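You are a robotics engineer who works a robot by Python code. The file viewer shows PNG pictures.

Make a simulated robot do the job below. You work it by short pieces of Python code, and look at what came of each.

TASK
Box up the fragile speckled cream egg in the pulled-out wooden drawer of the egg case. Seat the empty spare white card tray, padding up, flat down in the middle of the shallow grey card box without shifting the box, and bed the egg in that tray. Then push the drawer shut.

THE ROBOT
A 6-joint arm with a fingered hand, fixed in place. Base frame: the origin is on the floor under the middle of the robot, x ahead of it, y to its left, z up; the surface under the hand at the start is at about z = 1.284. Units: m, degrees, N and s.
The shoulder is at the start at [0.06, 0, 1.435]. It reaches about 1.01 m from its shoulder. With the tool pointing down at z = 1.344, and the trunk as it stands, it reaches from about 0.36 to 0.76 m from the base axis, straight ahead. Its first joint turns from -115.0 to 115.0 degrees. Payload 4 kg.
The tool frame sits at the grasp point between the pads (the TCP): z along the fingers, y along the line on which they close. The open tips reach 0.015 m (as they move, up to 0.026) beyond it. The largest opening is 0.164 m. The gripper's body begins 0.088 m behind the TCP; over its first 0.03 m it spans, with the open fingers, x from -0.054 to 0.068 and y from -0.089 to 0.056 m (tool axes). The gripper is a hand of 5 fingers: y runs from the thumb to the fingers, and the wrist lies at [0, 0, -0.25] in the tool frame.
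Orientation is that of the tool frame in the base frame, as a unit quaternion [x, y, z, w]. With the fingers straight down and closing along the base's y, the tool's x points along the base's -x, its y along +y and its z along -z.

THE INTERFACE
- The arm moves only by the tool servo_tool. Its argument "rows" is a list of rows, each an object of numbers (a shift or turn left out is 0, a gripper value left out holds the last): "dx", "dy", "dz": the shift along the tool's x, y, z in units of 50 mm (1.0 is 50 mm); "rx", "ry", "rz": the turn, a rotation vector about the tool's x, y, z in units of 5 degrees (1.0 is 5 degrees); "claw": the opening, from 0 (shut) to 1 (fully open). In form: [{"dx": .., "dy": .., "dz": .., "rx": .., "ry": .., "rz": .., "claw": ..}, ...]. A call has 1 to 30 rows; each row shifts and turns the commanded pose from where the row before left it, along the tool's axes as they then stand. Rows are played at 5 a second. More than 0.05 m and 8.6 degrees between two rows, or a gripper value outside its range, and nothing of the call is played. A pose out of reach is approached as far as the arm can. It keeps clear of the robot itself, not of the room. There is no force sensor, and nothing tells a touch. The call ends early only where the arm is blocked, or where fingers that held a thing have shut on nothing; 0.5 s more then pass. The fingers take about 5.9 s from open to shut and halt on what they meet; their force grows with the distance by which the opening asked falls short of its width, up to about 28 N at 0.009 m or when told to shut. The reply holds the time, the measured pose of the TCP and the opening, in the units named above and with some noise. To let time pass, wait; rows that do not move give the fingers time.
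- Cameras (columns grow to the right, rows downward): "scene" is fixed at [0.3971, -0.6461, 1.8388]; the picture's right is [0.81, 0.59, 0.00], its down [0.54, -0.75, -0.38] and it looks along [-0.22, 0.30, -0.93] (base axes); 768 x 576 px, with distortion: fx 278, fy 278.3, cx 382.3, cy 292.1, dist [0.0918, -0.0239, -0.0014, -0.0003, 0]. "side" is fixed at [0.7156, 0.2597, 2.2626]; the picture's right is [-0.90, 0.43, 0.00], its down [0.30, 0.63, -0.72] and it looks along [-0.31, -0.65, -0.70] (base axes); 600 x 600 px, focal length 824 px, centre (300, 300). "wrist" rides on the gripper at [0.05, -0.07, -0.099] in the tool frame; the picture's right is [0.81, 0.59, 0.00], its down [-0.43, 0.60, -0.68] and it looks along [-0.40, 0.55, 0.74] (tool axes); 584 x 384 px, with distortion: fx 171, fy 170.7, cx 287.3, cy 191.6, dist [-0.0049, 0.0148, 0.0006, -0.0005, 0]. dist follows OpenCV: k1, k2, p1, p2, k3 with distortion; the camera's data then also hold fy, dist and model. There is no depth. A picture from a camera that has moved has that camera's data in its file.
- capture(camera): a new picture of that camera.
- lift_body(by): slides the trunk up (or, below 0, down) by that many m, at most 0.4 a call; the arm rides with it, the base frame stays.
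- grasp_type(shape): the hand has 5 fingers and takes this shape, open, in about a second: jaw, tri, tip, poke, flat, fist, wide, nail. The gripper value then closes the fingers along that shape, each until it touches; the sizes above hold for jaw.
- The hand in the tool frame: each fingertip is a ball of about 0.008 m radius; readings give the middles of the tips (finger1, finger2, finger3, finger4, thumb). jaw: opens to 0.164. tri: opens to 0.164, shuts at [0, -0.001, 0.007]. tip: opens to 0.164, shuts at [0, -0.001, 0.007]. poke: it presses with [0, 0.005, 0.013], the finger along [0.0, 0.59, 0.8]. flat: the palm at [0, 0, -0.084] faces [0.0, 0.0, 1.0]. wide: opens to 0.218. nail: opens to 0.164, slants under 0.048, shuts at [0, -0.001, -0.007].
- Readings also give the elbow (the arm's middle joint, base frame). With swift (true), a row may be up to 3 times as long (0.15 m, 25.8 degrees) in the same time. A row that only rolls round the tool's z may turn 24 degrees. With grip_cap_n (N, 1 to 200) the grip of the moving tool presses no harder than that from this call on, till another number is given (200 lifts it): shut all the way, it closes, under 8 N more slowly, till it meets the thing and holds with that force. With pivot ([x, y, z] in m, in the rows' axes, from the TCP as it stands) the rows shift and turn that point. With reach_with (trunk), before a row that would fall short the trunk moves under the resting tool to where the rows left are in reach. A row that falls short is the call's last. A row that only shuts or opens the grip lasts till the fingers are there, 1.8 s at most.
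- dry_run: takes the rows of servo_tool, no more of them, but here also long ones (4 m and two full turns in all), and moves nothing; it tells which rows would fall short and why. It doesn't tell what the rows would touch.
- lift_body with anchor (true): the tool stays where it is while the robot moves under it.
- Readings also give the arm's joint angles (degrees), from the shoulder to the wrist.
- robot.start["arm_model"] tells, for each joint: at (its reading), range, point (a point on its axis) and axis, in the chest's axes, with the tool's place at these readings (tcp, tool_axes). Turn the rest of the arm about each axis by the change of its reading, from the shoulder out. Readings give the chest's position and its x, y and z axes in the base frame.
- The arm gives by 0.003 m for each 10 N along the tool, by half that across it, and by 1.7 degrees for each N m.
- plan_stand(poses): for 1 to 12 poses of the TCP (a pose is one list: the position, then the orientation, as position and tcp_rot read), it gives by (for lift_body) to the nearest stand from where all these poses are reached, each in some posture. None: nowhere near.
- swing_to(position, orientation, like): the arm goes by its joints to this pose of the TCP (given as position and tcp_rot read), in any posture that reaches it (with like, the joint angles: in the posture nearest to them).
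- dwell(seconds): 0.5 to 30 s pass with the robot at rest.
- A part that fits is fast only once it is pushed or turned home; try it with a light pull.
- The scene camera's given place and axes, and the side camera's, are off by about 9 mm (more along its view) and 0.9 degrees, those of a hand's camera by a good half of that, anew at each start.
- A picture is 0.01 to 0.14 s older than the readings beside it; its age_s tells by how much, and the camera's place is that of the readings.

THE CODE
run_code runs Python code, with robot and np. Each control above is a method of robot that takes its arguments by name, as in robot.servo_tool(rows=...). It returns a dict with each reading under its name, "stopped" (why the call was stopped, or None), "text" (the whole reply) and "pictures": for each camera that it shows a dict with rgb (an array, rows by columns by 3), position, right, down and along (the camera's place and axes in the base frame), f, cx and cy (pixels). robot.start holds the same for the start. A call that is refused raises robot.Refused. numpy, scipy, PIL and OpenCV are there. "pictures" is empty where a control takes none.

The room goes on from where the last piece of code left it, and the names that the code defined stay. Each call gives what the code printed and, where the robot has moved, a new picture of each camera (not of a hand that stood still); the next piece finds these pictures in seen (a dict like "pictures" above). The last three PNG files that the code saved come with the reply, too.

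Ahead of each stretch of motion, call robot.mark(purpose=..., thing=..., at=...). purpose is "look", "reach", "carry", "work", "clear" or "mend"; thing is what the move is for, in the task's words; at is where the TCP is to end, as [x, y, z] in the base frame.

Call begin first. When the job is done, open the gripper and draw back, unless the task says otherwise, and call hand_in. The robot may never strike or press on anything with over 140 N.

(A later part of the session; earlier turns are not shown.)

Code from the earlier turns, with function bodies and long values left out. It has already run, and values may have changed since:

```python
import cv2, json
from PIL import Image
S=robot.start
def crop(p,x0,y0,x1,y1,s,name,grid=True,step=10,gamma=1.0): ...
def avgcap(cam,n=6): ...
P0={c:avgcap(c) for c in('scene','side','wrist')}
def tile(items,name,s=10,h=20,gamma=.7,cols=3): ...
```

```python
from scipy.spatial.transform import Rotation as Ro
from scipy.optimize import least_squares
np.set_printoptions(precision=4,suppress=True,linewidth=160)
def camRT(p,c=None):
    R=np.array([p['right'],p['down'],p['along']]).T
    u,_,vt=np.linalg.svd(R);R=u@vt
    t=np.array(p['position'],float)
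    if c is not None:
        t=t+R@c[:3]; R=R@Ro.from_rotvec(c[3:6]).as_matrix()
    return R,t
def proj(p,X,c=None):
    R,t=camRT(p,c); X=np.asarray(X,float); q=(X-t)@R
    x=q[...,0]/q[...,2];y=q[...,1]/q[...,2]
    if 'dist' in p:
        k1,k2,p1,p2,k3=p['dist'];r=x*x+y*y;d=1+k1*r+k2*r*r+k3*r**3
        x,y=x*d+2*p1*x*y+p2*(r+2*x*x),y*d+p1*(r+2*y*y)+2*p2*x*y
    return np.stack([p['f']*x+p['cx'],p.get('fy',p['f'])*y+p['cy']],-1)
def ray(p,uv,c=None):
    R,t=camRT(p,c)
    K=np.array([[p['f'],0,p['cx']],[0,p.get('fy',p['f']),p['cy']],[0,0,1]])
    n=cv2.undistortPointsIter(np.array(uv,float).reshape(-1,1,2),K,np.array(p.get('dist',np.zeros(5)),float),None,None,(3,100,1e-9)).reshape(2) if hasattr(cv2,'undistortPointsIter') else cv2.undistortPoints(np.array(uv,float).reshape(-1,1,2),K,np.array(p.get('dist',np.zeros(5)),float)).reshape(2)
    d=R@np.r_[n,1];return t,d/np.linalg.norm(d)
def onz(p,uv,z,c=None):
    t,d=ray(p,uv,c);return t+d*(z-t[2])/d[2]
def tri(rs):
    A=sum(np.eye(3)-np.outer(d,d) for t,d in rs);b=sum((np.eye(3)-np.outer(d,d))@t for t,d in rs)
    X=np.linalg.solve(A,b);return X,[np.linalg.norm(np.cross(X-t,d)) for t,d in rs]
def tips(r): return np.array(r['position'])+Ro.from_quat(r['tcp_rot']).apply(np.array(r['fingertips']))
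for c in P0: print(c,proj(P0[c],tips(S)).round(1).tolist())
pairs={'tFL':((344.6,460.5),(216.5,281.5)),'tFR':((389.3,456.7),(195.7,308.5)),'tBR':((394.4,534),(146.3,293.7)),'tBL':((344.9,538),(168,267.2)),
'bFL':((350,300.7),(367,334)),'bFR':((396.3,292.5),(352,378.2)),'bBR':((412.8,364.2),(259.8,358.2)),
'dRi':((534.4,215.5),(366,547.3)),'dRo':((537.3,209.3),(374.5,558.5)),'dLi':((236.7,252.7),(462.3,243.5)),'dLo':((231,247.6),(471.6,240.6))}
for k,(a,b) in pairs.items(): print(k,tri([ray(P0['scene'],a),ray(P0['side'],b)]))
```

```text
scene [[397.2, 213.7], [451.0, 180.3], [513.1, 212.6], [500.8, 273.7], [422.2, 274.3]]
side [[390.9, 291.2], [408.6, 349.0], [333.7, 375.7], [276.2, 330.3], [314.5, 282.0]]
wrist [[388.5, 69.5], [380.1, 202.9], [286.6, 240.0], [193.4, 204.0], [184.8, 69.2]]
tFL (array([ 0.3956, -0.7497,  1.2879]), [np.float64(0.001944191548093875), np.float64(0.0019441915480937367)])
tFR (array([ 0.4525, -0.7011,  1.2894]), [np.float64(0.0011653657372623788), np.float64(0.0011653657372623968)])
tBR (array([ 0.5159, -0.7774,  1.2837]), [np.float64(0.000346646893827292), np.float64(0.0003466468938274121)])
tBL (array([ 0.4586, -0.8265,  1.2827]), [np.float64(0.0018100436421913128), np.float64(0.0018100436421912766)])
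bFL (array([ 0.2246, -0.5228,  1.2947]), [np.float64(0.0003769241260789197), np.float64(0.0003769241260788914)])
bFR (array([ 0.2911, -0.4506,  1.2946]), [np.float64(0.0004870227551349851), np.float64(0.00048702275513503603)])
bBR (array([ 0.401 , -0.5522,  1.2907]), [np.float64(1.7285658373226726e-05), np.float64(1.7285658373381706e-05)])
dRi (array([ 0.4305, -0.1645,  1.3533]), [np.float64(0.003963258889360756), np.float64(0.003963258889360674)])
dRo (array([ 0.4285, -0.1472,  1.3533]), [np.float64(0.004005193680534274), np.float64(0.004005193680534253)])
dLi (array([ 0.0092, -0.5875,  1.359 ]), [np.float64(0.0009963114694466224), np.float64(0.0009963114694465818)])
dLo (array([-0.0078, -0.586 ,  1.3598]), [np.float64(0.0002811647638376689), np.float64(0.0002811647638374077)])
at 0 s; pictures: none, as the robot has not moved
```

```python
def rect(cx,cy,yaw,L,W,z,k):
    # k: 'F'/'B' front(robot side)/back ; 'L'/'R' as in scene picture
    u=np.array([np.cos(yaw),np.sin(yaw),0]); v=np.array([-np.sin(yaw),np.cos(yaw),0])
    return np.array([cx,cy,z])+u*L/2*(1 if k[0]=='B' else -1)+v*W/2*(1 if k[1]=='R' else -1)
ang=np.radians([-18,54,126,198,270])
def fpt(r,i,rad,z,w=0):
    a=ang[i];l=np.array([rad*np.cos(a)-w*np.sin(a),rad*np.sin(a)+w*np.cos(a),z])
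    return np.array(r['position'])+Ro.from_quat(r['tcp_rot']).apply(l)
init=dict(scene=np.zeros(6),side=np.zeros(6),wrist=np.zeros(6),zf=[1.28],tray=[.455,-.765,-.88,.1,.075,.03],box=[.313,-.537,-.75,.15,.098,.025],
 dr=[.21,-.367,-.785,.6,1.36,.012,.01],hub1=[.095,-.012,.01],hub2=[.085,-.04,.011],tip=[.097,.005])
class BA:
    def __init__(s,init): s.init={k:np.array(v,float) for k,v in init.items()}; s.obs=[]; s.pri=[]
    def unpack(s,x):
        o={};i=0
        for k,v in s.init.items(): o[k]=x[i:i+len(v)];i+=len(v)
        return o
    def res(s,x,show=False):
        o=s.unpack(x);r=[]
        for name,cam,p,uv,f,sg in s.obs:
            e=(proj(p,f(o),o[cam])-uv);r+=list(e/sg)
            if show: print(name,cam,e.round(1),end=' | ')
        for c,a,b in(('scene',.007,.7),('side',.007,.7),('wrist',.003,.4)):
            r+=list(o[c][:3]/np.array([a,a,a*1.6]))+list(o[c][3:]/np.radians(b))
        for f in s.pri: r+=list(np.atleast_1d(f(o)))
        return np.array(r)
    def solve(s,show=True):
        x0=np.concatenate(list(s.init.values()))
        R=least_squares(s.res,x0,x_scale=.01,loss='soft_l1',f_scale=2);s.res(R.x,show);o=s.unpack(R.x);s.init=o
        sd=s.unpack(np.sqrt(np.diag(np.linalg.pinv(R.jac.T@R.jac))));print()
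        for k in o: print(k,o[k],'+-',sd[k])
        return o
ba=BA(init)
def T(k,top=1,n='tray'): return lambda o:rect(*o[n][:5],o['zf'][0]+top*o[n][5],k)
def B(k,top=1): return T(k,top,'box')
def D(side,inner,z=None):
    def f(o):
        cx,cy,yaw,W,zt,tf,ts=o['dr'];u=np.array([np.cos(yaw),np.sin(yaw),0]); v=np.array([-np.sin(yaw),np.cos(yaw),0])
        return np.array([cx,cy,zt if z is None else o['zf'][0]])+u*tf*inner+v*side*(W/2-ts*inner)
    return f
def H(r,i,n,p):
    w=min((1,-1),key=lambda w:np.linalg.norm(fpt(r,i,.09,-.02,.01*w)-p['position']))
    return lambda o:fpt(r,i,o[n][0],o[n][1],o[n][2]*w)
def add(name,cam,uv,f,sg=.5,PP=None): ba.obs.append((name,cam,(PP or P0)[cam],np.array(uv,float),f,sg))
for k,(a,b) in pairs.items():
    f=T(k[1:]) if k[0]=='t' else B(k[1:]) if k[0]=='b' else D(1 if k[1]=='R' else -1,k[2]=='i')
    add(k,'scene',a,f);add(k,'side',b,f)
add('tFR0','side',(197.3,322.5),T('FR',0));add('tFL0','side',(217.8,295),T('FL',0));add('tBR0','side',(148.7,307.3),T('BR',0))
add('tFL0','scene',(347,457.6),T('FL',0),.7);add('tFR0','scene',(389,454.2),T('FR',0),.7)
add('bFR0','side',(351.6,390.7),B('FR',0));add('bBR0','side',(260,370.5),B('BR',0))
add('bFR','wrist',(296.3,37.9),B('FR'));add('bBR','wrist',(166.2,17.7),B('BR'))
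add('dRi','wrist',(319,228),D(1,1));add('dRo','wrist',(323.8,231.3),D(1,0))
add('dLi0','scene',(257,273.5),D(-1,1,0),1.5);add('dRi0','wrist',(314,199),D(1,1,0),1.5)
for cam,i,n,uv in[('scene',0,'hub1',(396.4,220)),('scene',0,'hub2',(407,208.5)),('scene',3,'hub1',(495.4,278.8)),('scene',3,'hub2',(497.9,261.3)),
 ('side',3,'hub1',(274.6,330)),('side',3,'hub2',(283.3,311.4)),('side',1,'hub1',(399.6,345.2)),('side',1,'hub2',(392.8,324.5)),('side',0,'hub1',(389.7,289.5)),('side',0,'hub2',(386.3,276)),
 ('wrist',4,'hub1',(151.5,57.5)),('wrist',4,'hub2',(131.5,118)),('wrist',0,'hub1',(405,55)),('wrist',0,'hub2',(422,115))]:
    add(n+str(i),cam,uv,H(S,i,n,P0[cam]),2.5 if cam=='wrist' else .8)
for cam,i,uv in[('scene',0,(394.5,224.5)),('scene',4,(418.8,284.5)),('scene',3,(496.8,285)),('side',3,(270.7,337.5)),('side',2,(329.7,383)),('side',1,(405,354)),('wrist',2,(286.5,245)),('wrist',3,(185,207))]:
    add('tip'+str(i),cam,uv,(lambda i:lambda o:fpt(S,i,*o['tip']))(i),1.5)
o=ba.solve()
```

```text
tFL scene [0.1 0.1] | tFL side [-0.2 -0. ] | tFR scene [0.1 0.1] | tFR side [0.  0.4] | tBR scene [ 0.  -0.3] | tBR side [-0.1 -0.2] | tBL scene [-0.   0.3] | tBL side [ 0.1 -0.1] | bFL scene [0.1 0. ] | bFL side [-0.2 -0.1] | bFR scene [-0.  -0.1] | bFR side [0.2 0.2] | bBR scene [-0. -0.] | bBR side [-0.2  0. ] | dRi scene [-0.2  0.1] | dRi side [ 0.1 -0.1] | dRo scene [0.1 0.1] | dRo side [0.1 0.1] | dLi scene [0.  0.2] | dLi side [ 0.  -0.3] | dLo scene [ 0.  -0.1] | dLo side [-0.1  0.3] | tFR0 side [0.2 0. ] | tFL0 side [-0.1  0. ] | tBR0 side [ 0.1 -0.3] | tFL0 scene [ 0.  -0.1] | tFR0 scene [ 0.  -0.2] | bFR0 side [-0.1  0.1] | bBR0 side [0.3 0.2] | bFR wrist [-0. -0.] | bBR wrist [-0.  -0.1] | dRi wrist [-0.   0.1] | dRo wrist [-0.3  0.2] | dLi0 scene [-0.8 -0.4] | dRi0 wrist [0.5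 0.8] | hub10 scene [ 0.4 -0. ] | hub20 scene [-0.9 -0.7] | hub13 scene [0.3 0.4] | hub23 scene [ 0.1 -0.2] | hub13 side [-0.2 -0.5] | hub23 side [ 0.  -0.2] | hub11 side [0.  0.1] | hub21 side [-0.3  0.1] | hub10 side [ 0.3 -0.1] | hub20 side [-0.1  0.2] | hub14 wrist [2.  0.3] | hub24 wrist [ 0.5 -0.4] | hub10 wrist [ 0.6 -0.3] | hub20 wrist [-0.6 -0.3] | tip0 scene [ 0.4 -0.4] | tip4 scene [-0.2  0.3] | tip3 scene [-0.2  0.5] | tip3 side [-0.2 -0.1] | tip2 side [-0.4 -0.2] | tip1 side [-0.7  0.5] | tip2 wrist [-0.  -0.1] | tip3 wrist [-0.1  0.4] | 
scene [ 0.0062 -0.0113 -0.0108  0.0082 -0.0071 -0.0098] +- [0.0019 0.0027 0.0047 0.0046 0.0033 0.0032]
side [ 0.0023 -0.0036 -0.0032  0.007   0.0042  0.0118] +- [0.0033 0.0037 0.0106 0.0028 0.0031 0.0031]
wrist [ 0.0032 -0.0002  0.008  -0.0046 -0.0129  0.0069] +- [0.0006 0.0025 0.0027 0.0033 0.0038 0.0036]
zf [1.2887] +- [0.0054]
tray [ 0.4509 -0.7463 -0.8637  0.0943  0.0727  0.0317] +- [0.0018 0.004  0.0055 0.0011 0.001  0.0009]
box [ 0.3099 -0.5288 -0.7405  0.1479  0.0972  0.0292] +- [0.0009 0.0017 0.0043 0.0017 0.0014 0.0011]
dr [ 0.2058 -0.3614 -0.7867  0.6168  1.3756  0.0135  0.011 ] +- [0.0017 0.0009 0.0034 0.0066 0.0047 0.0006 0.0006]
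hub1 [ 0.0859 -0.0187  0.0085] +- [0.001 0.004 0.001]
hub2 [ 0.0741 -0.0503  0.0094] +- [0.0009 0.0039 0.0011]
tip [0.0907 0.004 ] +- [0.0012 0.004 ]
at 0 s; pictures: none, as the robot has not moved
```

```python
ba.pri+= [lambda o:(o['tip']-[.0896,.0073])/[.0007,.001], lambda o:(o['zf']-1.284)/.004]
o=ba.solve(False)
yawD=o['dr'][2];U=np.array([np.cos(yawD),np.sin(yawD),0]);V=np.array([-np.sin(yawD),np.cos(yawD),0]);D0=np.r_[o['dr'][:2],0]
def uvz(X): X=np.asarray(X);return np.array([(X-D0)@U,(X-D0)@V,X[...,2]]).T
X,e=tri([ray(P0['scene'],(455.5,563),o['scene']),ray(P0['side'],(117,273.5),o['side'])]);print('hole above',X,e,uvz(X))
for k in('FL','FR','BR','BL'):print(k,uvz(T(k)(o)),uvz(B(k)(o)))
from scipy.ndimage import map_coordinates,gaussian_filter
def outline(p,c0,rmax=32,n=48):
    im=p['rgb'].astype(float); s=im[...,2]/(im[...,0]+8)
    pts=[]
    for a in np.linspace(0,2*np.pi,n,endpoint=False):
        rr=np.arange(5,rmax,.1);xy=np.array(c0)[:,None]+np.array([[np.cos(a)],[np.sin(a)]])*rr
        b=map_coordinates(im[...,2],xy[::-1],order=1);q=map_coordinates(s,xy[::-1],order=1)
        i=np.where((q>.45)&(b>35))[0].max()
        g=-np.gradient(gaussian_filter(b,5));lo=max(i-15,0);j=lo+np.argmax(g[lo:i+20]);pts.append(xy[:,j])
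    return np.array(pts)
def eggpts(e,n=40,m=40):
    x,y,z,yaw,pit,a,b,k=e
    th=np.linspace(0,np.pi,n)[:,None];ph=np.linspace(0,2*np.pi,m,endpoint=False)[None]
    s=np.cos(th);r=b*np.sin(th)*(1-k*s)
    L=np.stack([a*s+0*ph,r*np.cos(ph),r*np.sin(ph)],-1).reshape(-1,3)
    return Ro.from_euler('ZY',[yaw,pit]).apply(L)+[x,y,z]
from scipy.spatial import ConvexHull
def sil(q,pts):
    E=ConvexHull(q).equations;return (pts@E[:,:2].T+E[:,2]).max(1)
OL={c:outline(P0[c],c0) for c,c0 in(('scene',(497,331)),('side',(243,457)),('wrist',(223,154)))}
f=lambda e:np.concatenate([sil(proj(P0[c],eggpts(e),o[c]),OL[c]) for c in OL])
R=least_squares(f,[.49,-.39,1.308,-1.8,0,.033,.023,.1],x_scale=[.01,.01,.01,1,1,.01,.01,1],loss='soft_l1',f_scale=.4);egg=R.x
print('egg',egg,np.degrees(egg[3:5]),np.std(R.fun),eggpts(egg)[:,2].min(),uvz(egg[:3]))
```

```text
scene [ 0.0067 -0.0105 -0.0069  0.0077 -0.0075 -0.0098] +- [0.0017 0.0021 0.0032 0.0045 0.0033 0.0032]
side [ 0.0023 -0.0023  0.0006  0.0061  0.0044  0.0116] +- [0.0032 0.003  0.0076 0.0026 0.0031 0.0031]
wrist [ 0.0031 -0.0022  0.0106 -0.0038 -0.0123  0.0071] +- [0.0006 0.001  0.0013 0.0032 0.0038 0.0036]
zf [1.2855] +- [0.0022]
tray [ 0.4508 -0.7457 -0.8635  0.0941  0.0726  0.0317] +- [0.0015 0.0028 0.0055 0.0008 0.0008 0.0009]
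box [ 0.3099 -0.5286 -0.7403  0.1477  0.0969  0.0293] +- [0.0009 0.0013 0.0043 0.0012 0.0011 0.001 ]
dr [ 0.2059 -0.3614 -0.7867  0.6156  1.3725  0.0135  0.011 ] +- [0.0014 0.0009 0.0034 0.0045 0.0018 0.0006 0.0006]
hub1 [ 0.0857 -0.0155  0.0085] +- [0.0007 0.0018 0.001 ]
hub2 [ 0.0739 -0.0472  0.0093] +- [0.0007 0.0018 0.0011]
tip [0.09   0.0072] +- [0.0006 0.001 ]
hole above [ 0.5574 -0.7126  1.4184] [np.float64(0.0008162189488844991), np.float64(0.0008162189488841794)] [0.4969 0.0009 1.4184]
FL [ 0.3953 -0.1306  1.3172] [ 0.1203 -0.0962  1.3148]
FR [ 0.4009 -0.0582  1.3172] [0.1158 0.0006 1.3148]
BR [ 0.4947 -0.0654  1.3172] [0.2634 0.0074 1.3148]
BL [ 0.4892 -0.1378  1.3172] [ 0.2679 -0.0894  1.3148]
egg [ 0.4906 -0.3926  1.3082 -1.8122  0.0594  0.0361  0.0223  0.2086] [-103.8319    3.4008] 0.564804290952752 1.2858041254835686 [0.2231 0.1796 1.3082]
at 0 s; pictures: none, as the robot has not moved
```

```python
crop(P0['side'],70,0,270,330,4,'a.png',gamma=.6,step=20)
crop(P0['scene'],480,420,768,576,4,'b.png',gamma=.6,step=20)
def onplane(cam,uv,n,d,PP=None):
    t,r=ray((PP or P0)[cam],uv,o[cam]);return t+r*(d-(t-D0)@n)/(r@n)
for uv in[(325,575),(500,540),(680,512)]:print('scene low',[uvz(onz(P0['scene'],uv,z,o['scene'])) for z in(1.375,1.39)])
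for uv in[(107,310),(175,220),(200,185)]:print('side low',[uvz(onz(P0['side'],uv,z,o['side'])) for z in(1.375,1.39)])
for uv in[(117,273.5),(105.5,219.5),(96.5,177),(86.5,129),(62.5,20)]:print('holes',uvz(onplane('side',uv,V,0)))
```

```text
scene low [array([ 0.5024, -0.1563,  1.375 ]), array([ 0.497 , -0.1532,  1.39  ])]
scene low [array([0.5005, 0.0695, 1.375 ]), array([0.4951, 0.0655, 1.39  ])]
scene low [array([0.4999, 0.309 , 1.375 ]), array([0.4946, 0.2974, 1.39  ])]
side low [array([0.5   , 0.0401, 1.375 ]), array([0.4902, 0.0529, 1.39  ])]
side low [array([ 0.4966, -0.1961,  1.375 ]), array([ 0.4868, -0.1794,  1.39  ])]
side low [array([ 0.4975, -0.3041,  1.375 ]), array([ 0.4877, -0.2855,  1.39  ])]
holes [0.4967 0.     1.4174]
holes [ 0.4966 -0.      1.5226]
holes [ 0.4965 -0.      1.5973]
holes [ 0.496  -0.      1.6742]
holes [ 0.4971 -0.      1.8246]
at 0 s; pictures: a.png, b.png
```

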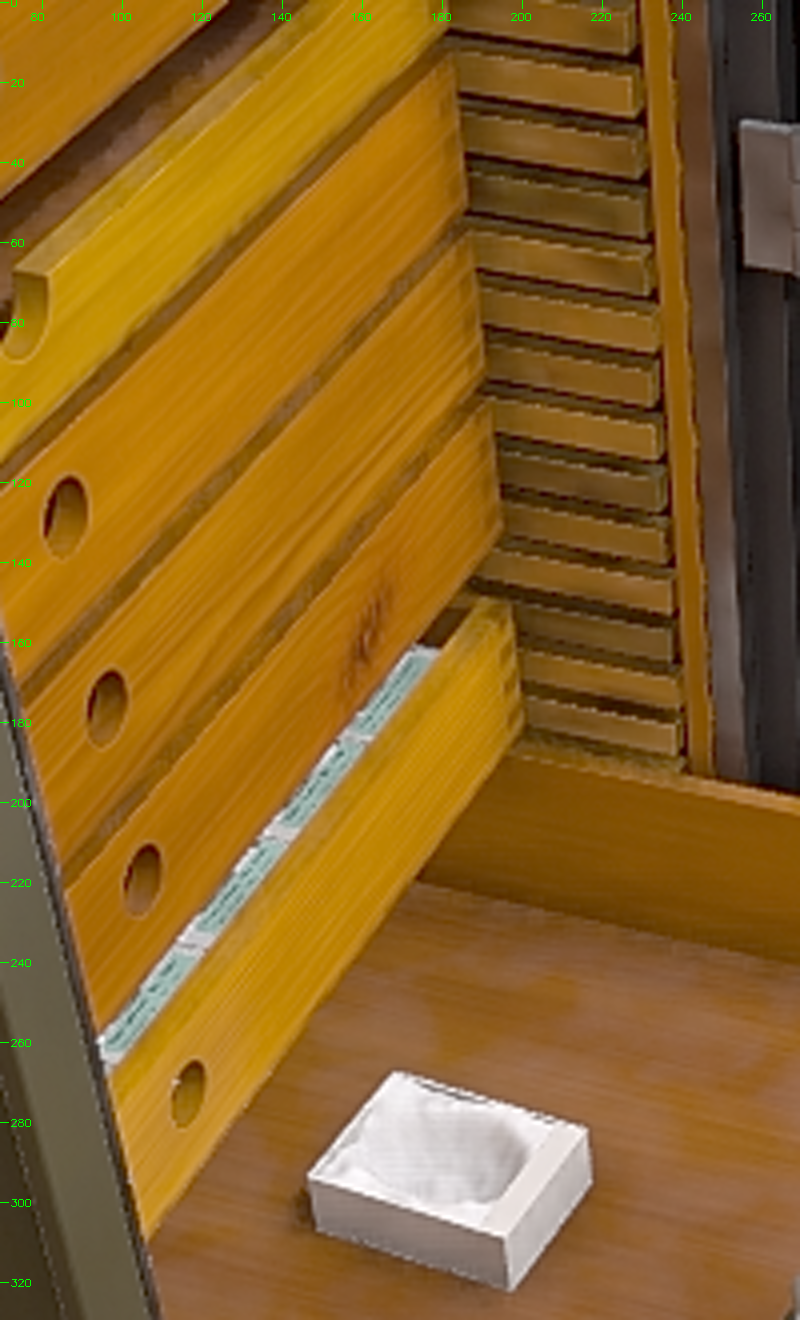

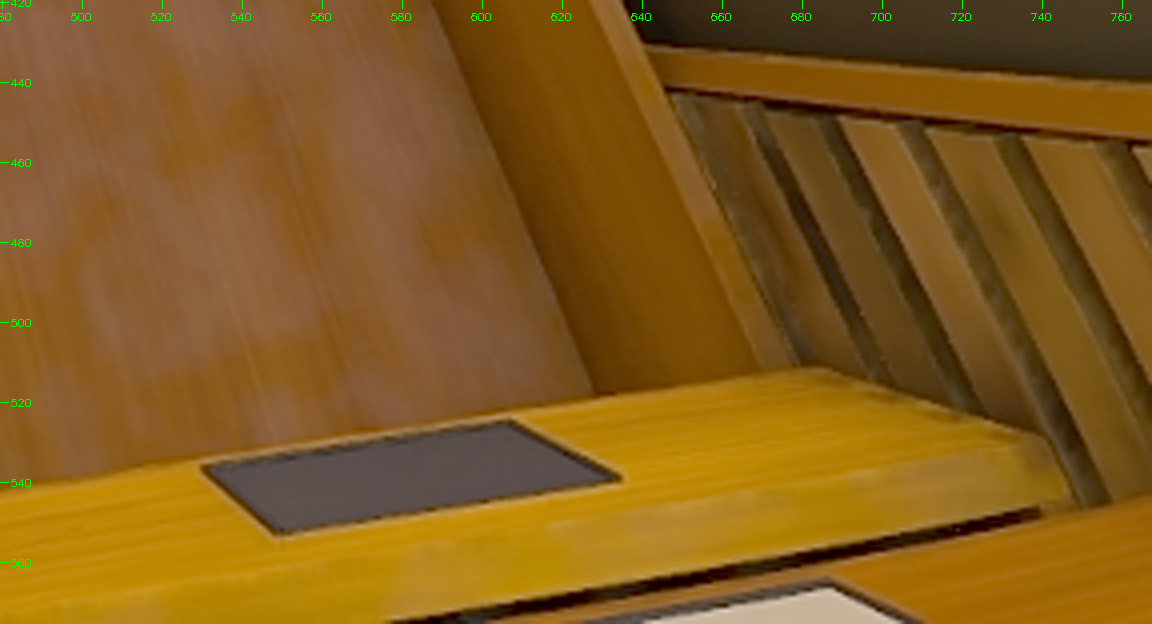

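```python
from scipy.spatial.transform import Slerp
def ori(yaw,tilt=0,tdir=None):
    ps=np.radians(yaw);y=np.array([np.cos(ps),np.sin(ps),0]);z=np.array([0,0,-1.]);R=Ro.from_matrix(np.array([np.cross(y,z),y,z]).T)
    td=np.radians(yaw if tdir is None else tdir);d=np.array([np.cos(td),np.sin(td),0])
    return Ro.from_rotvec(np.cross(z,d)*np.radians(tilt))*R
def W(u,v,z): return D0+U*u+V*v+[0,0,z]
AM=S['arm_model'];CH=np.array(S['chest position']);CA=np.array(S['chest axes']).T
def fk(q,dz=0):
    R=Ro.identity();t=np.zeros(3);pts=[]
    for i in range(7):
        p=R.apply(AM['point'][i])+t;pts.append(p)
        if i==2: continue
        a=R.apply(AM['axis'][i]);r=Ro.from_rotvec(a/np.linalg.norm(a)*np.radians(q[i]-AM['at'][i]))
        R=r*R;t=r.apply(t-p)+p
    return CA@(R.apply(AM['tcp'])+t)+CH+[0,0,dz],Ro.from_matrix(CA)*R*Ro.from_matrix(np.array(AM['tool_axes']).T),np.array(pts)+CH+[0,0,dz]
JI=[0,1,3,4,5,6];RG=np.array(AM['range'])[JI]
def ik(p,R,q0,dz=0):
    def f(x):
        q=np.zeros(7);q[JI]=x;a,b,_=fk(q,dz);return np.r_[a-p,.2*(b*R.inv()).as_rotvec()]
    r=least_squares(f,np.clip(np.array(q0)[JI],RG[:,0]+.01,RG[:,1]-.01),bounds=(RG[:,0],RG[:,1]));q=np.zeros(7);q[JI]=r.x;return q,np.linalg.norm(r.fun)
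def torows(p0,R0,poses):
    rows=[]
    for ps in poses:
        p,R=ps[:2];d=R0.inv().apply(p-p0)/.05;r=np.degrees((R0.inv()*R).as_rotvec())/5
        row=dict(zip(('dx','dy','dz','rx','ry','rz'),map(float,np.r_[d,r])))
        if len(ps)>2 and ps[2] is not None: row['claw']=float(ps[2])
        rows.append(row);p0,R0=p,R
    return rows
cur=(np.array(S['position']),Ro.from_quat(S['tcp_rot']))
ty=o['tray'][2];TU=np.array([np.cos(ty),np.sin(ty),0]);TF=np.r_[o['tray'][:2],o['zf']]-TU*o['tray'][3]/2
for tilt in(12,15,18,22):
    p=TF+TU*.008+[0,0,.038];R=ori(np.degrees(ty),tilt)
    print(tilt,ik(p,R,[60,50,0,40,0,60,-13]));print(robot.dry_run(rows=torows(*cur,[(p+[-.05,.05,.05],R),(p,R)]))['text'])
for uu,vv,tilt in((.36,-.08,0),(.36,-.08,5),(.36,0,0),(.19,-.045,0)):
    p=W(uu,vv,1.326);R=ori(-45,tilt)
    print(uu,vv,tilt,ik(p,R,[60,50,0,40,0,60,-13]));print(robot.dry_run(rows=torows(*cur,[(p+[-.05,.05,.05],R),(p,R)]))['text'])
```

```text
12 (array([ 63.9293,  72.1141,   0.    ,  14.7592,   3.0161,  81.    , -14.5837]), np.float64(0.0021923100988996878))
would fall short: row 2 (row 2: joint 5 at its end (1 is at the shoulder); short by 0.005 m and 0.0 degrees; no clear posture reaches the last pose from here; it does with the tool turned by [-11.0, -10.0, 0.0] degrees about the base axes; with reach_with the robot looks for a place from which the rows are in reach)
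fingertips at the last pose, as now bent (base frame): [[0.473, -0.64, 1.311], [0.513, -0.736, 1.332], [0.432, -0.805, 1.332], [0.344, -0.751, 1.312], [0.369, -0.65, 1.299]]
15 (array([ 64.1755,  64.0894,   0.    ,  29.8963,   3.975 ,  71.5231, -15.4678]), np.float64(4.983586065106595e-10))
every row is in reach
fingertips at the last pose, as now bent (base frame): [[0.473, -0.641, 1.31], [0.512, -0.736, 1.336], [0.432, -0.805, 1.336], [0.344, -0.751, 1.31], [0.369, -0.651, 1.294]]
18 (array([ 64.4258,  59.0712,   0.    ,  39.5026,   5.0882,  64.0841, -16.464 ]), np.float64(1.7719674173626717e-08))
every row is in reach
fingertips at the last pose, as now bent (base frame): [[0.473, -0.641, 1.309], [0.512, -0.735, 1.34], [0.431, -0.804, 1.34], [0.344, -0.752, 1.309], [0.371, -0.652, 1.29]]
22 (array([ 64.7657,  54.463 ,   0.    ,  48.5631,   6.8559,  55.8698, -18.0692]), np.float64(1.634327944711263e-08))
every row is in reach
fingertips at the last pose, as now bent (base frame): [[0.474, -0.642, 1.307], [0.511, -0.734, 1.345], [0.431, -0.803, 1.345], [0.345, -0.753, 1.307], [0.372, -0.654, 1.284]]
0.36 -0.08 0 (array([ 62.9979,  60.898 ,   0.    ,  34.5472,   0.0072,  81.    , -17.9856]), np.float64(0.013916982718608561))
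would fall short: row 2 (row 2: joint 5 at its end (1 is at the shoulder); short by 0.077 m and 1.0 degrees; no clear posture reaches the last pose from here; it does with the tool turned by [-11.0, -11.0, 0.0] degrees about the base axes; with reach_with the robot looks for a place from which the rows are in reach)
fingertips at the last pose, as now bent (base frame): [[0.443, -0.592, 1.319], [0.492, -0.686, 1.319], [0.417, -0.761, 1.32], [0.323, -0.713, 1.32], [0.339, -0.609, 1.32]]
0.36 -0.08 5 (array([ 63.5234,  61.1665,   0.    ,  33.7835,   1.6164,  80.3097, -18.7161]), np.float64(5.600872901223811e-10))
every row is in reach
fingertips at the last pose, as now bent (base frame): [[0.444, -0.593, 1.317], [0.492, -0.686, 1.326], [0.418, -0.761, 1.326], [0.324, -0.713, 1.317], [0.34, -0.609, 1.312]]
0.36 0 0 (array([ 57.0445,  57.9311,   0.    ,  39.624 ,   0.0076,  81.    , -12.0321]), np.float64(0.0055869770671796845))
would fall short: row 2 (row 2: joint 5 at its end (1 is at the shoulder); short by 0.022 m and 1.0 degrees; no clear posture reaches the last pose from here; it does with the tool turned by [-11.0, -11.0, 0.0] degrees about the base axes; with reach_with the robot looks for a place from which the rows are in reach)
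fingertips at the last pose, as now bent (base frame): [[0.5, -0.535, 1.319], [0.549, -0.629, 1.319], [0.474, -0.705, 1.319], [0.38, -0.656, 1.32], [0.396, -0.552, 1.32]]
0.19 -0.045 0 (array([ 64.8658,  28.9009,   0.    ,  88.1488,   0.0069,  62.9487, -19.8544]), np.float64(1.3179765329856612e-10))
every row is in reach
fingertips at the last pose, as now bent (base frame): [[0.347, -0.447, 1.32], [0.396, -0.541, 1.319], [0.322, -0.616, 1.32], [0.228, -0.568, 1.32], [0.244, -0.464, 1.32]]
at 0 s; pictures: scene, wrist, side
```

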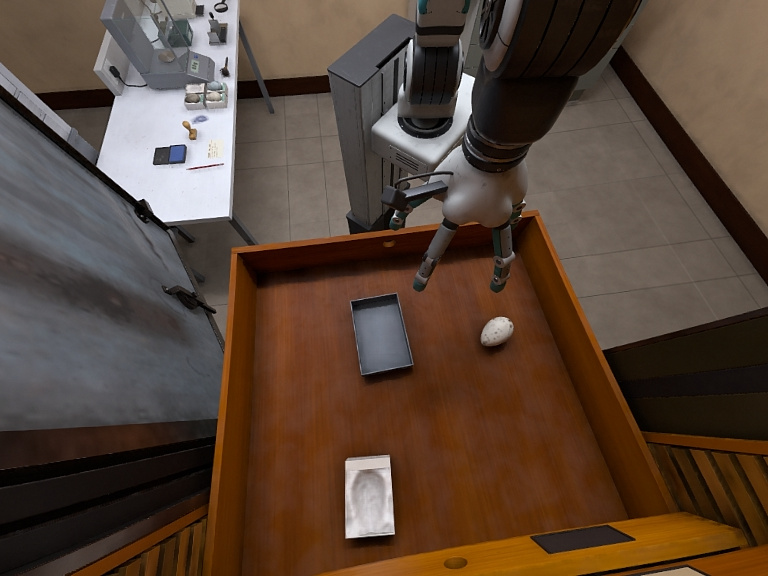

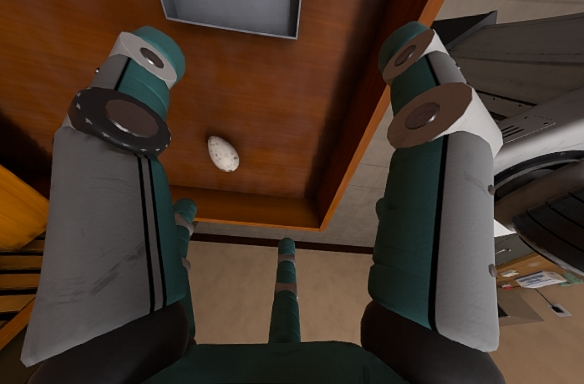

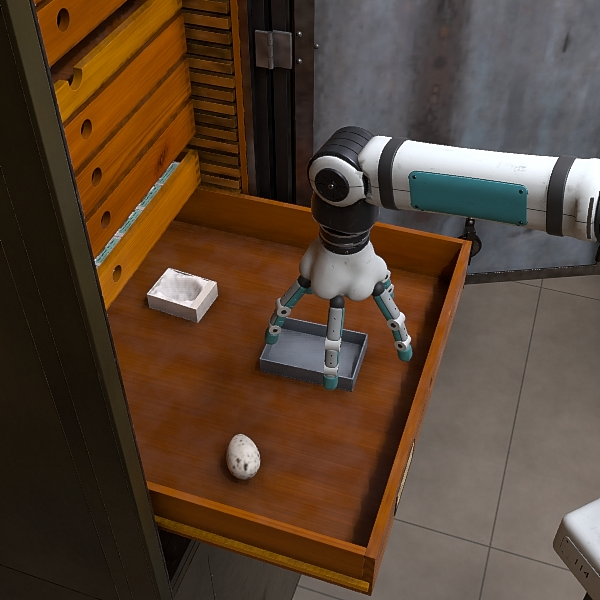

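```python
LOG=[];last=S
def prof(n,a=.25):
    t=(np.arange(n)+.5)/n;v=np.minimum(1,np.minimum(t,1-t)/a);return np.cumsum(v)/v.sum()
def seg(p0,R0,p1,R1,n,c0=None,c1=None,via=None,a=.25):
    sl=Slerp([0,1],Ro.concatenate([R0,R1]));out=[]
    ctrl=[np.array(p0)]+[np.array(v) for v in(via or[])]+[np.array(p1)]
    for i,s in enumerate(prof(n,a)):
        s=min(s,1.);c=ctrl
        while len(c)>1:c=[(1-s)*x+s*y for x,y in zip(c,c[1:])]
        out.append((c[0],sl(s),None if c1 is None else c0+(c1-c0)*(i+1)/n))
    return out
def report(r):
    global last
    last=r;LOG.append(r);print(r['text'])
    print('err mm',(np.array(r['position'])-cur[0])*1000,'deg',np.degrees((Ro.from_quat(r['tcp_rot'])*cur[1].inv()).as_rotvec()))
def play(poses,**kw):
    global cur
    r=robot.servo_tool(rows=torows(*cur,poses),**kw);cur=(poses[-1][0],poses[-1][1]);report(r);return r
def check(poses): print(robot.dry_run(rows=torows(*cur,poses))['text'])
pre=TF-TU*.005+[0,0,.075];Rpre=ori(np.degrees(ty),15)
path=seg(*cur,pre,Rpre,25,1,.21,via=[pre-TU*.04+[0,0,.05]]);check(path)
robot.mark(purpose='reach',thing='white card tray',at=pre.tolist())
r=robot.grasp_type(shape='tri');print(r['text'])
r=play(path)
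```

```text
every row is in reach
fingertips at the last pose, as now bent (base frame): [[0.465, -0.631, 1.347], [0.504, -0.726, 1.373], [0.423, -0.795, 1.373], [0.336, -0.741, 1.347], [0.361, -0.641, 1.331]]
time: 0.9
position: [0.3437, -0.3893, 1.5016]
tcp_rot: [0.001, 1.0, 0.0, 0.0]
opening: 0.1639
shape: tri
fingertips: [[0.1102, -0.0366, -0.0091], [0.0531, 0.0726, 0.0078], [-0.0527, 0.0721, 0.0075], [-0.1098, -0.0363, -0.0077], [0.0, -0.0896, 0.0079]]
joint angles: [53.9, 6.0, 0.0, 93.7, 0.0, 80.3, -143.9]
elbow: [0.1068, -0.0616, 1.7813]
trunk travel left (down, up): [-0.963, 0.027]
chest position: [0.0015, -0.001, 1.4348]
chest axes: [[1.0, 0.0, -0.0005], [0.0, 1.0, 0.0003], [0.0005, -0.0003, 1.0]]
time: 7.2
position: [0.4162, -0.7055, 1.362]
tcp_rot: [0.93, 0.345, 0.044, 0.122]
opening: 0.035
shape: tri
fingertips: [[0.1122, -0.037, -0.0105], [0.0138, 0.0199, 0.0061], [-0.0154, 0.0201, 0.0066], [-0.112, -0.0371, -0.0111], [0.0002, -0.0255, 0.0053]]
joint angles: [64.4, 57.9, 0.0, 35.5, 3.8, 72.1, -15.9]
elbow: [0.1997, -0.2889, 1.5904]
joints allow a turn about the tool's z of: [180.0, -150.0]
trunk travel left (down, up): [-0.963, 0.027]
chest position: [0.0014, -0.002, 1.4349]
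chest axes: [[1.0, 0.0, -0.0009], [0.0, 1.0, 0.0016], [0.0009, -0.0016, 1.0]]
err mm [-0.7439  0.6083  1.4856] deg [-0.0093  0.1685  0.1639]
at 7 s; pictures: scene, wrist, side
```

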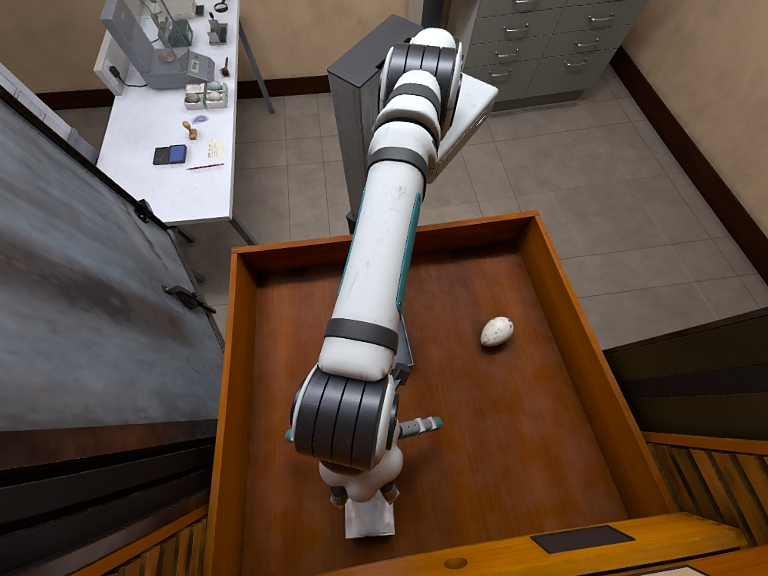

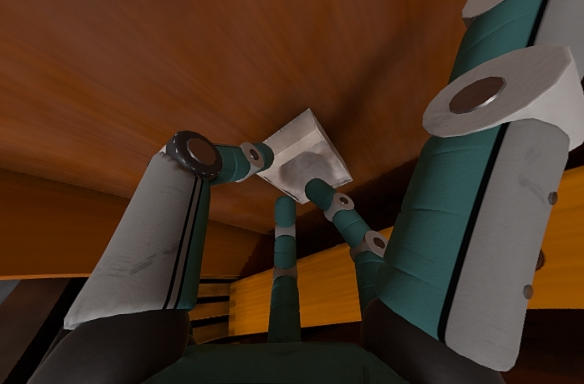

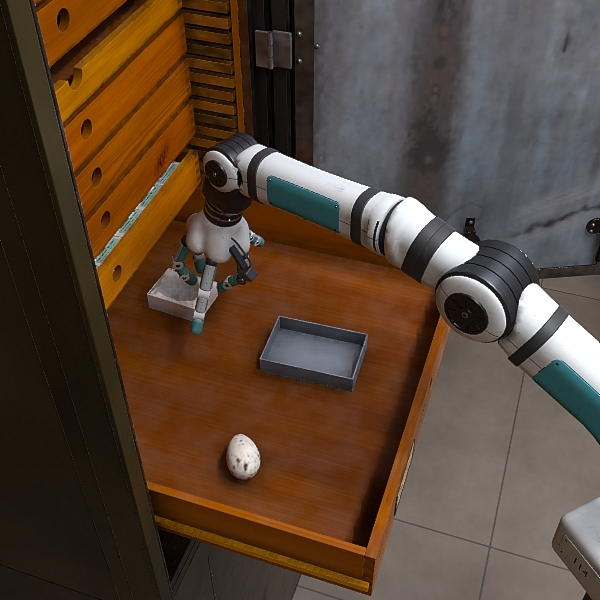

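```python
P1={c:avgcap(c,3) for c in('scene','side','wrist')};S1=last
crop(P1['wrist'],170,95,400,290,5,'a.png',gamma=.6)
crop(P1['side'],135,215,280,345,8,'b.png',gamma=.6)
crop(P1['wrist'],245,100,360,215,9,'c.png',gamma=.8)
for k in('FL','FR','BR','BL'):print(k,proj(P1['wrist'],T(k)(o),o['wrist']),proj(P1['wrist'],T(k,0)(o),o['wrist']))
for c in P1:print(c,proj(P1[c],tips(S1),o[c]).round(1).tolist())
```

```text
FL [252.1716 171.395 ] [251.2998 149.4782]
FR [318.1839 127.4563] [309.3783 106.4755]
BR [353.7027 180.2419] [344.6813 161.34  ]
BL [302.3021 204.7391] [298.0514 186.2963]
scene [[436.1, 423.7], [375.3, 475.0], [355.3, 477.0], [290.5, 435.8], [365.2, 439.7]]
side [[194.9, 327.8], [191.9, 278.2], [200.3, 267.4], [258.1, 240.7], [220.3, 285.1]]
wrist [[578.1, -92.8], [315.3, 192.1], [284.9, 207.0], [145.5, 232.9], [261.4, 160.7]]
at 7 s; pictures: a.png, b.png, c.png
```

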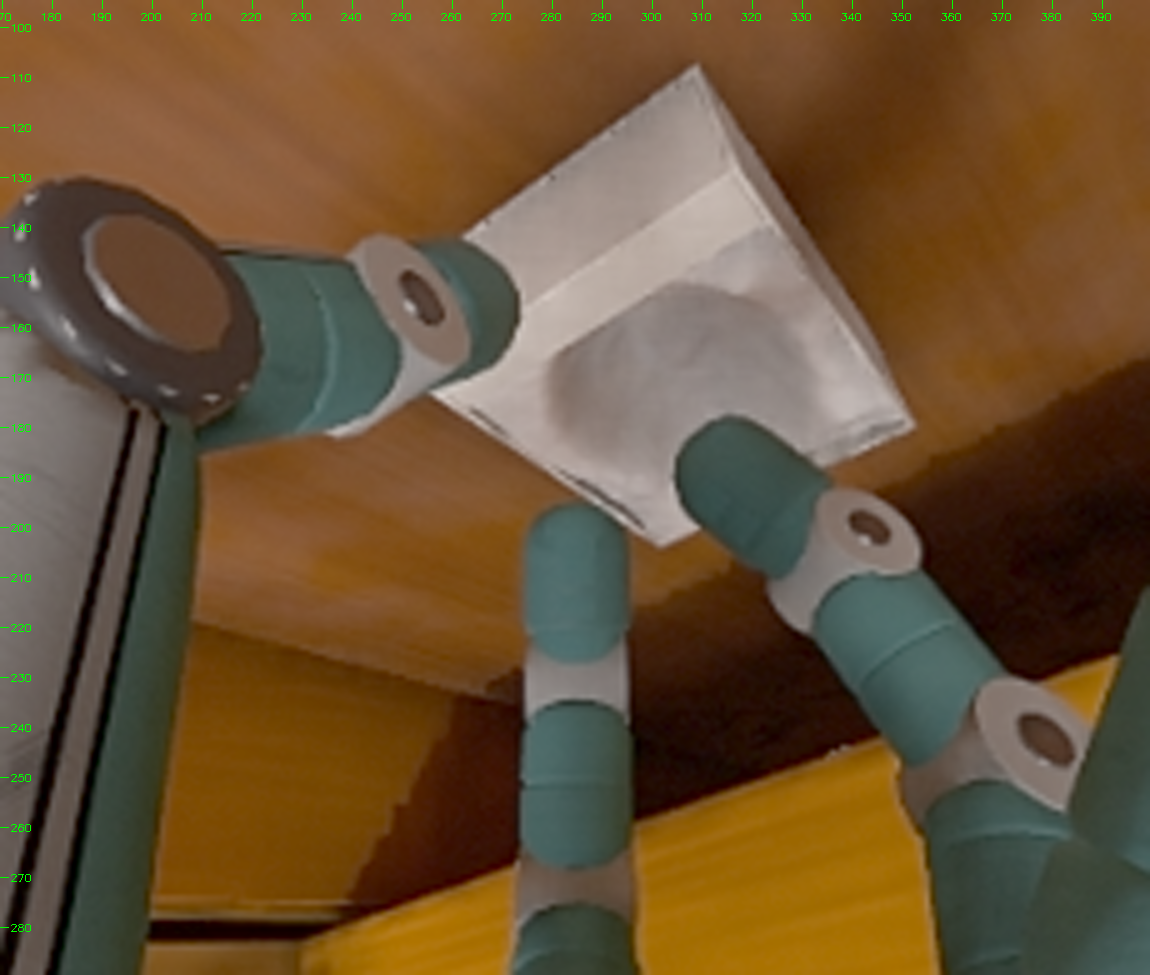

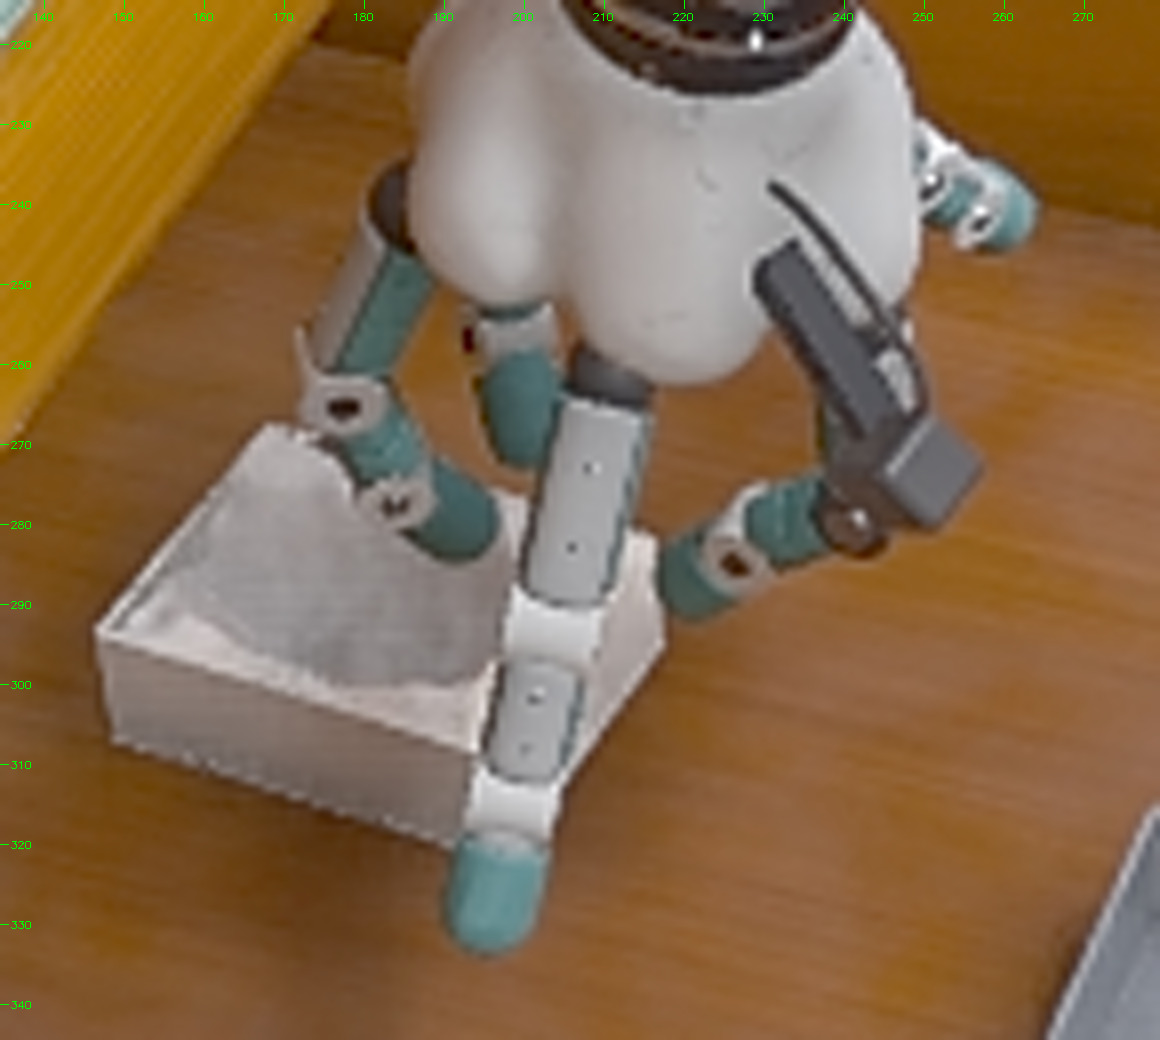

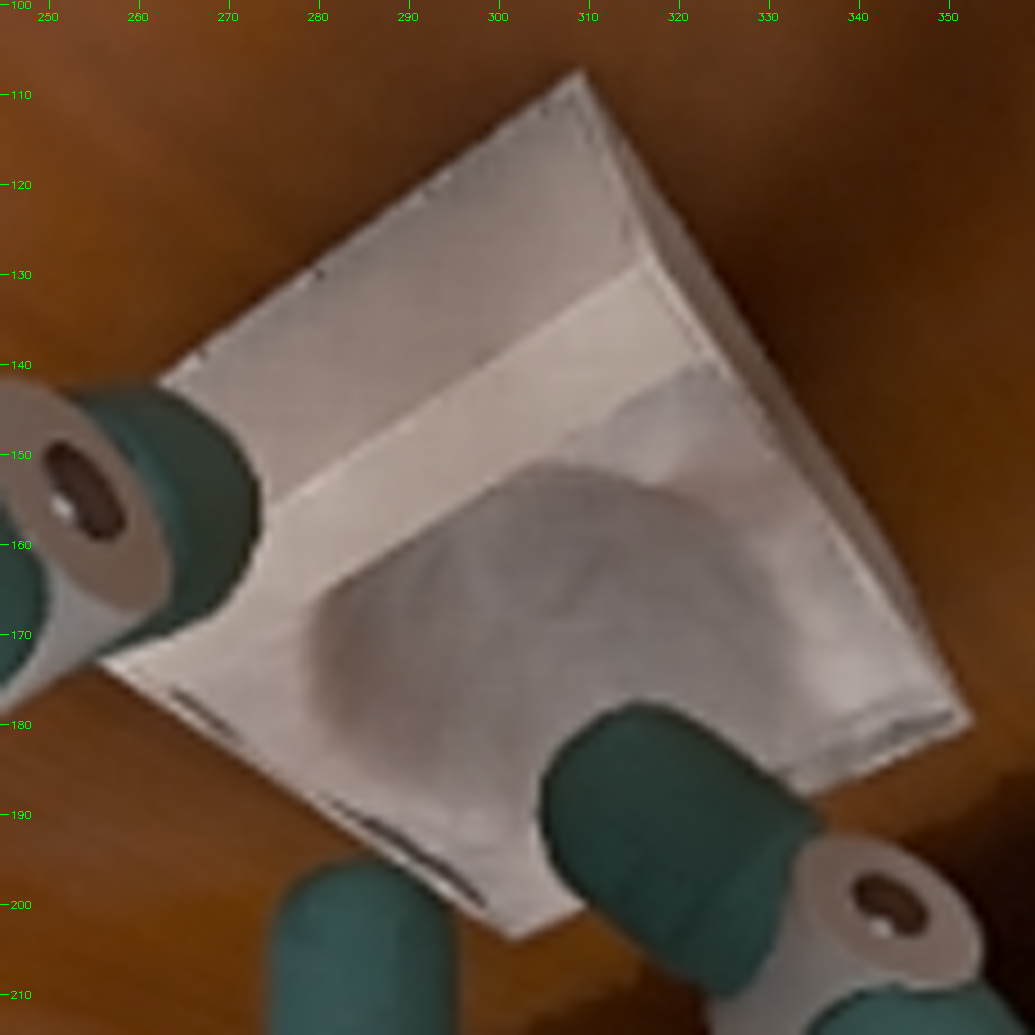

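```python
for n,uv,f in[('tFR',(316.4,128.5),T('FR')),('tFR0',(309,107.2),T('FR',0)),('tBR',(352.9,179.5),T('BR')),('tBL',(301.7,204.3),T('BL'))]: add(n,'wrist',uv,f,.6,P1)
tp1=tips(S1)
for cam,i,uv in[('side',0,(195.5,327.3)),('side',1,(191,278.7)),('side',2,(200,267.3)),('side',3,(258.3,240.3)),('side',4,(221.7,286.3)),('wrist',1,(316.3,189.5)),('wrist',2,(285,205.5))]:
    add('tip1_%d'%i,cam,uv,(lambda X:lambda o:X)(tp1[i]),1 if cam=='side' else 2,P1)
o=ba.solve(False)
def totool(r,X): return Ro.from_quat(r['tcp_rot']).inv().apply(X-np.array(r['position']))
for n,i,a,b in[('f2 d',1,(343.5,200),(184,277.7)),('f2 m',1,(378.7,242.5),(177.3,265.3)),('th d',4,(254,154),(226.3,285)),('th m',4,(202,151),(241.3,279.5))]:
    X,e=tri([ray(P1['wrist'],a,o['wrist']),ray(P1['side'],b,o['side'])]);l=totool(S1,X)
    print(n,l,'r',l[0]*np.cos(ang[i])+l[1]*np.sin(ang[i]),e[0])
ty=o['tray'][2];TU=np.array([np.cos(ty),np.sin(ty),0]);TV=np.array([-np.sin(ty),np.cos(ty),0]);TF=np.r_[o['tray'][:2],o['zf']]-TU*o['tray'][3]/2
zt=o['zf'][0]+o['tray'][5]
def intray(X): return np.array([(X-TF)@TU,(X-TF)@TV,X[2]-TF[2]])
for uv in[(322,140),(303,151),(281,166),(279,175),(287,186),(320,155),(332,172)]:print('w',uv,intray(onz(P1['wrist'],uv,zt,o['wrist'])))
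for uv in[(368,469),(358,471),(377,470),(353,482),(351,492),(384,482),(385,492),(384,505),(354,508)]:print('s',uv,intray(onz(P0['scene'],uv,zt,o['scene'])))
crop(P1['side'],250,305,380,400,8,'b.png')
```

```text
scene [ 0.006  -0.0101 -0.0088  0.0088 -0.0072 -0.0088] +- [0.0016 0.002  0.0015 0.004  0.0033 0.002 ]
side [ 0.0007 -0.0031 -0.0036  0.0056  0.0056  0.0114] +- [0.0021 0.0027 0.0039 0.0022 0.0018 0.0024]
wrist [ 0.0031 -0.0018  0.0096 -0.0042 -0.0121  0.0086] +- [0.0005 0.0007 0.0008 0.003  0.0033 0.0026]
zf [1.2848] +- [0.0013]
tray [ 0.4507 -0.7471 -0.8629  0.0944  0.0729  0.0315] +- [0.0006 0.001  0.0044 0.0006 0.0006 0.0007]
box [ 0.3095 -0.5289 -0.7411  0.1483  0.0973  0.0297] +- [0.0006 0.0006 0.0038 0.0007 0.001  0.0009]
dr [ 0.2053 -0.361  -0.7876  0.618   1.3726  0.0135  0.011 ] +- [0.001  0.0008 0.0022 0.0024 0.0012 0.0006 0.0006]
hub1 [ 0.0861 -0.0161  0.0085] +- [0.0005 0.0016 0.0009]
hub2 [ 0.0742 -0.0479  0.0094] +- [0.0005 0.0015 0.001 ]
tip [0.0902 0.0069] +- [0.0006 0.0008]
f2 d [ 0.0305  0.0276 -0.0067] r 0.04021231517914478 3.972986214991929e-05
f2 m [ 0.0393  0.0391 -0.0373] r 0.05476216686586643 5.296264052318559e-05
th d [ 0.0088 -0.0376 -0.0122] r 0.03761292332734016 0.00010545855451104927
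th m [ 0.0098 -0.0586 -0.0405] r 0.0586084253543822 0.001192140880035399
w (322, 140) [0.0138 0.0342 0.0315]
w (303, 151) [0.0129 0.0151 0.0315]
w (281, 166) [ 0.0141 -0.0113  0.0315]
w (279, 175) [ 0.0233 -0.0209  0.0315]
w (287, 186) [ 0.045  -0.0262  0.0315]
w (320, 155) [0.0287 0.0248 0.0315]
w (332, 172) [0.0612 0.0234 0.0315]
s (368, 469) [0.0139 0.001  0.0315]
s (358, 471) [ 0.0154 -0.0152  0.0315]
s (377, 470) [0.0162 0.0153 0.0315]
s (353, 482) [ 0.029  -0.0234  0.0315]
s (351, 492) [ 0.0413 -0.0267  0.0315]
s (384, 482) [0.0325 0.0254 0.0315]
s (385, 492) [0.0451 0.0261 0.0315]
s (384, 505) [0.0607 0.0234 0.0315]
s (354, 508) [ 0.061  -0.0225  0.0315]
at 7 s; pictures: b.png
```

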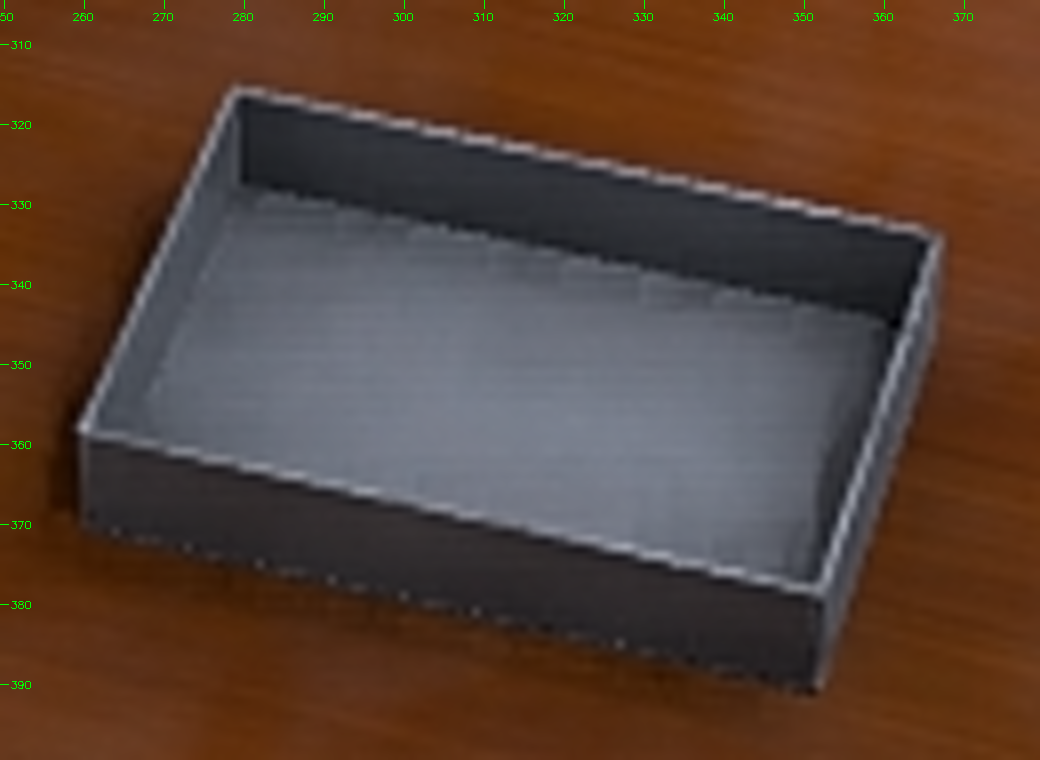

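```python
add('bBL','side',(279,315.6),B('BL'),.5,P1)
def rebase():
    global cur
    cur=(np.array(last['position']),cur[1])
rebase()
Rg=ori(np.degrees(ty),14)
pg=TF-TU*.008+[0,0,.022]-Rg.apply([-.0004,-.017,.006])
path=seg(*cur,pg+TU*.003,Rg,7,via=[pg+TU*.003+[0,0,.02]],a=.35)+seg(pg+TU*.003,Rg,pg,Rg,2,.21,.15,a=.5)+[(pg,Rg,0),(pg,Rg,0)]
check(path)
robot.mark(purpose='reach',thing='white card tray',at=pg.tolist())
r=play(path,grip_cap_n=5)
print([intray(x) for x in tips(r)])
P2={c:avgcap(c,3) for c in('scene','side','wrist')};S2=last
crop(P2['wrist'],170,95,400,290,5,'a.png',gamma=.6)
crop(P2['side'],135,235,280,365,8,'b.png',gamma=.6)
```

```text
every row is in reach
fingertips at the last pose, as now bent (base frame): [[0.485, -0.614, 1.316], [0.449, -0.723, 1.315], [0.427, -0.742, 1.315], [0.315, -0.76, 1.317], [0.41, -0.699, 1.304]]
time: 11.4
position: [0.4255, -0.7162, 1.3154]
tcp_rot: [0.93, 0.346, 0.042, 0.114]
opening: 0.0129
shape: tri
fingertips: [[0.1018, -0.0334, -0.0012], [0.0061, 0.0078, 0.006], [-0.0059, 0.0079, 0.0064], [-0.1007, -0.0333, -0.0004], [-0.0008, -0.021, 0.0079]]
joint angles: [64.0, 65.3, 0.0, 28.4, 3.6, 72.5, -15.5]
elbow: [0.2062, -0.3029, 1.5447]
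joints allow a turn about the tool's z of: [180.0, -150.0]
trunk travel left (down, up): [-0.963, 0.027]
chest position: [0.0015, -0.0021, 1.4349]
chest axes: [[1.0, 0.0, -0.0009], [0.0, 1.0, 0.0016], [0.0009, -0.0016, 1.0]]
err mm [ 0.6503  0.1283 -1.2859] deg [0.0012 0.0591 0.2482]
[array([-0.0258,  0.1026,  0.0237]), array([0.0164, 0.0071, 0.0267]), array([ 0.0166, -0.0049,  0.0263]), array([-0.0246, -0.0999,  0.0231]), array([-0.0111,  0.0001,  0.0179])]
at 11 s; pictures: scene, wrist, side, a.png, b.png
```

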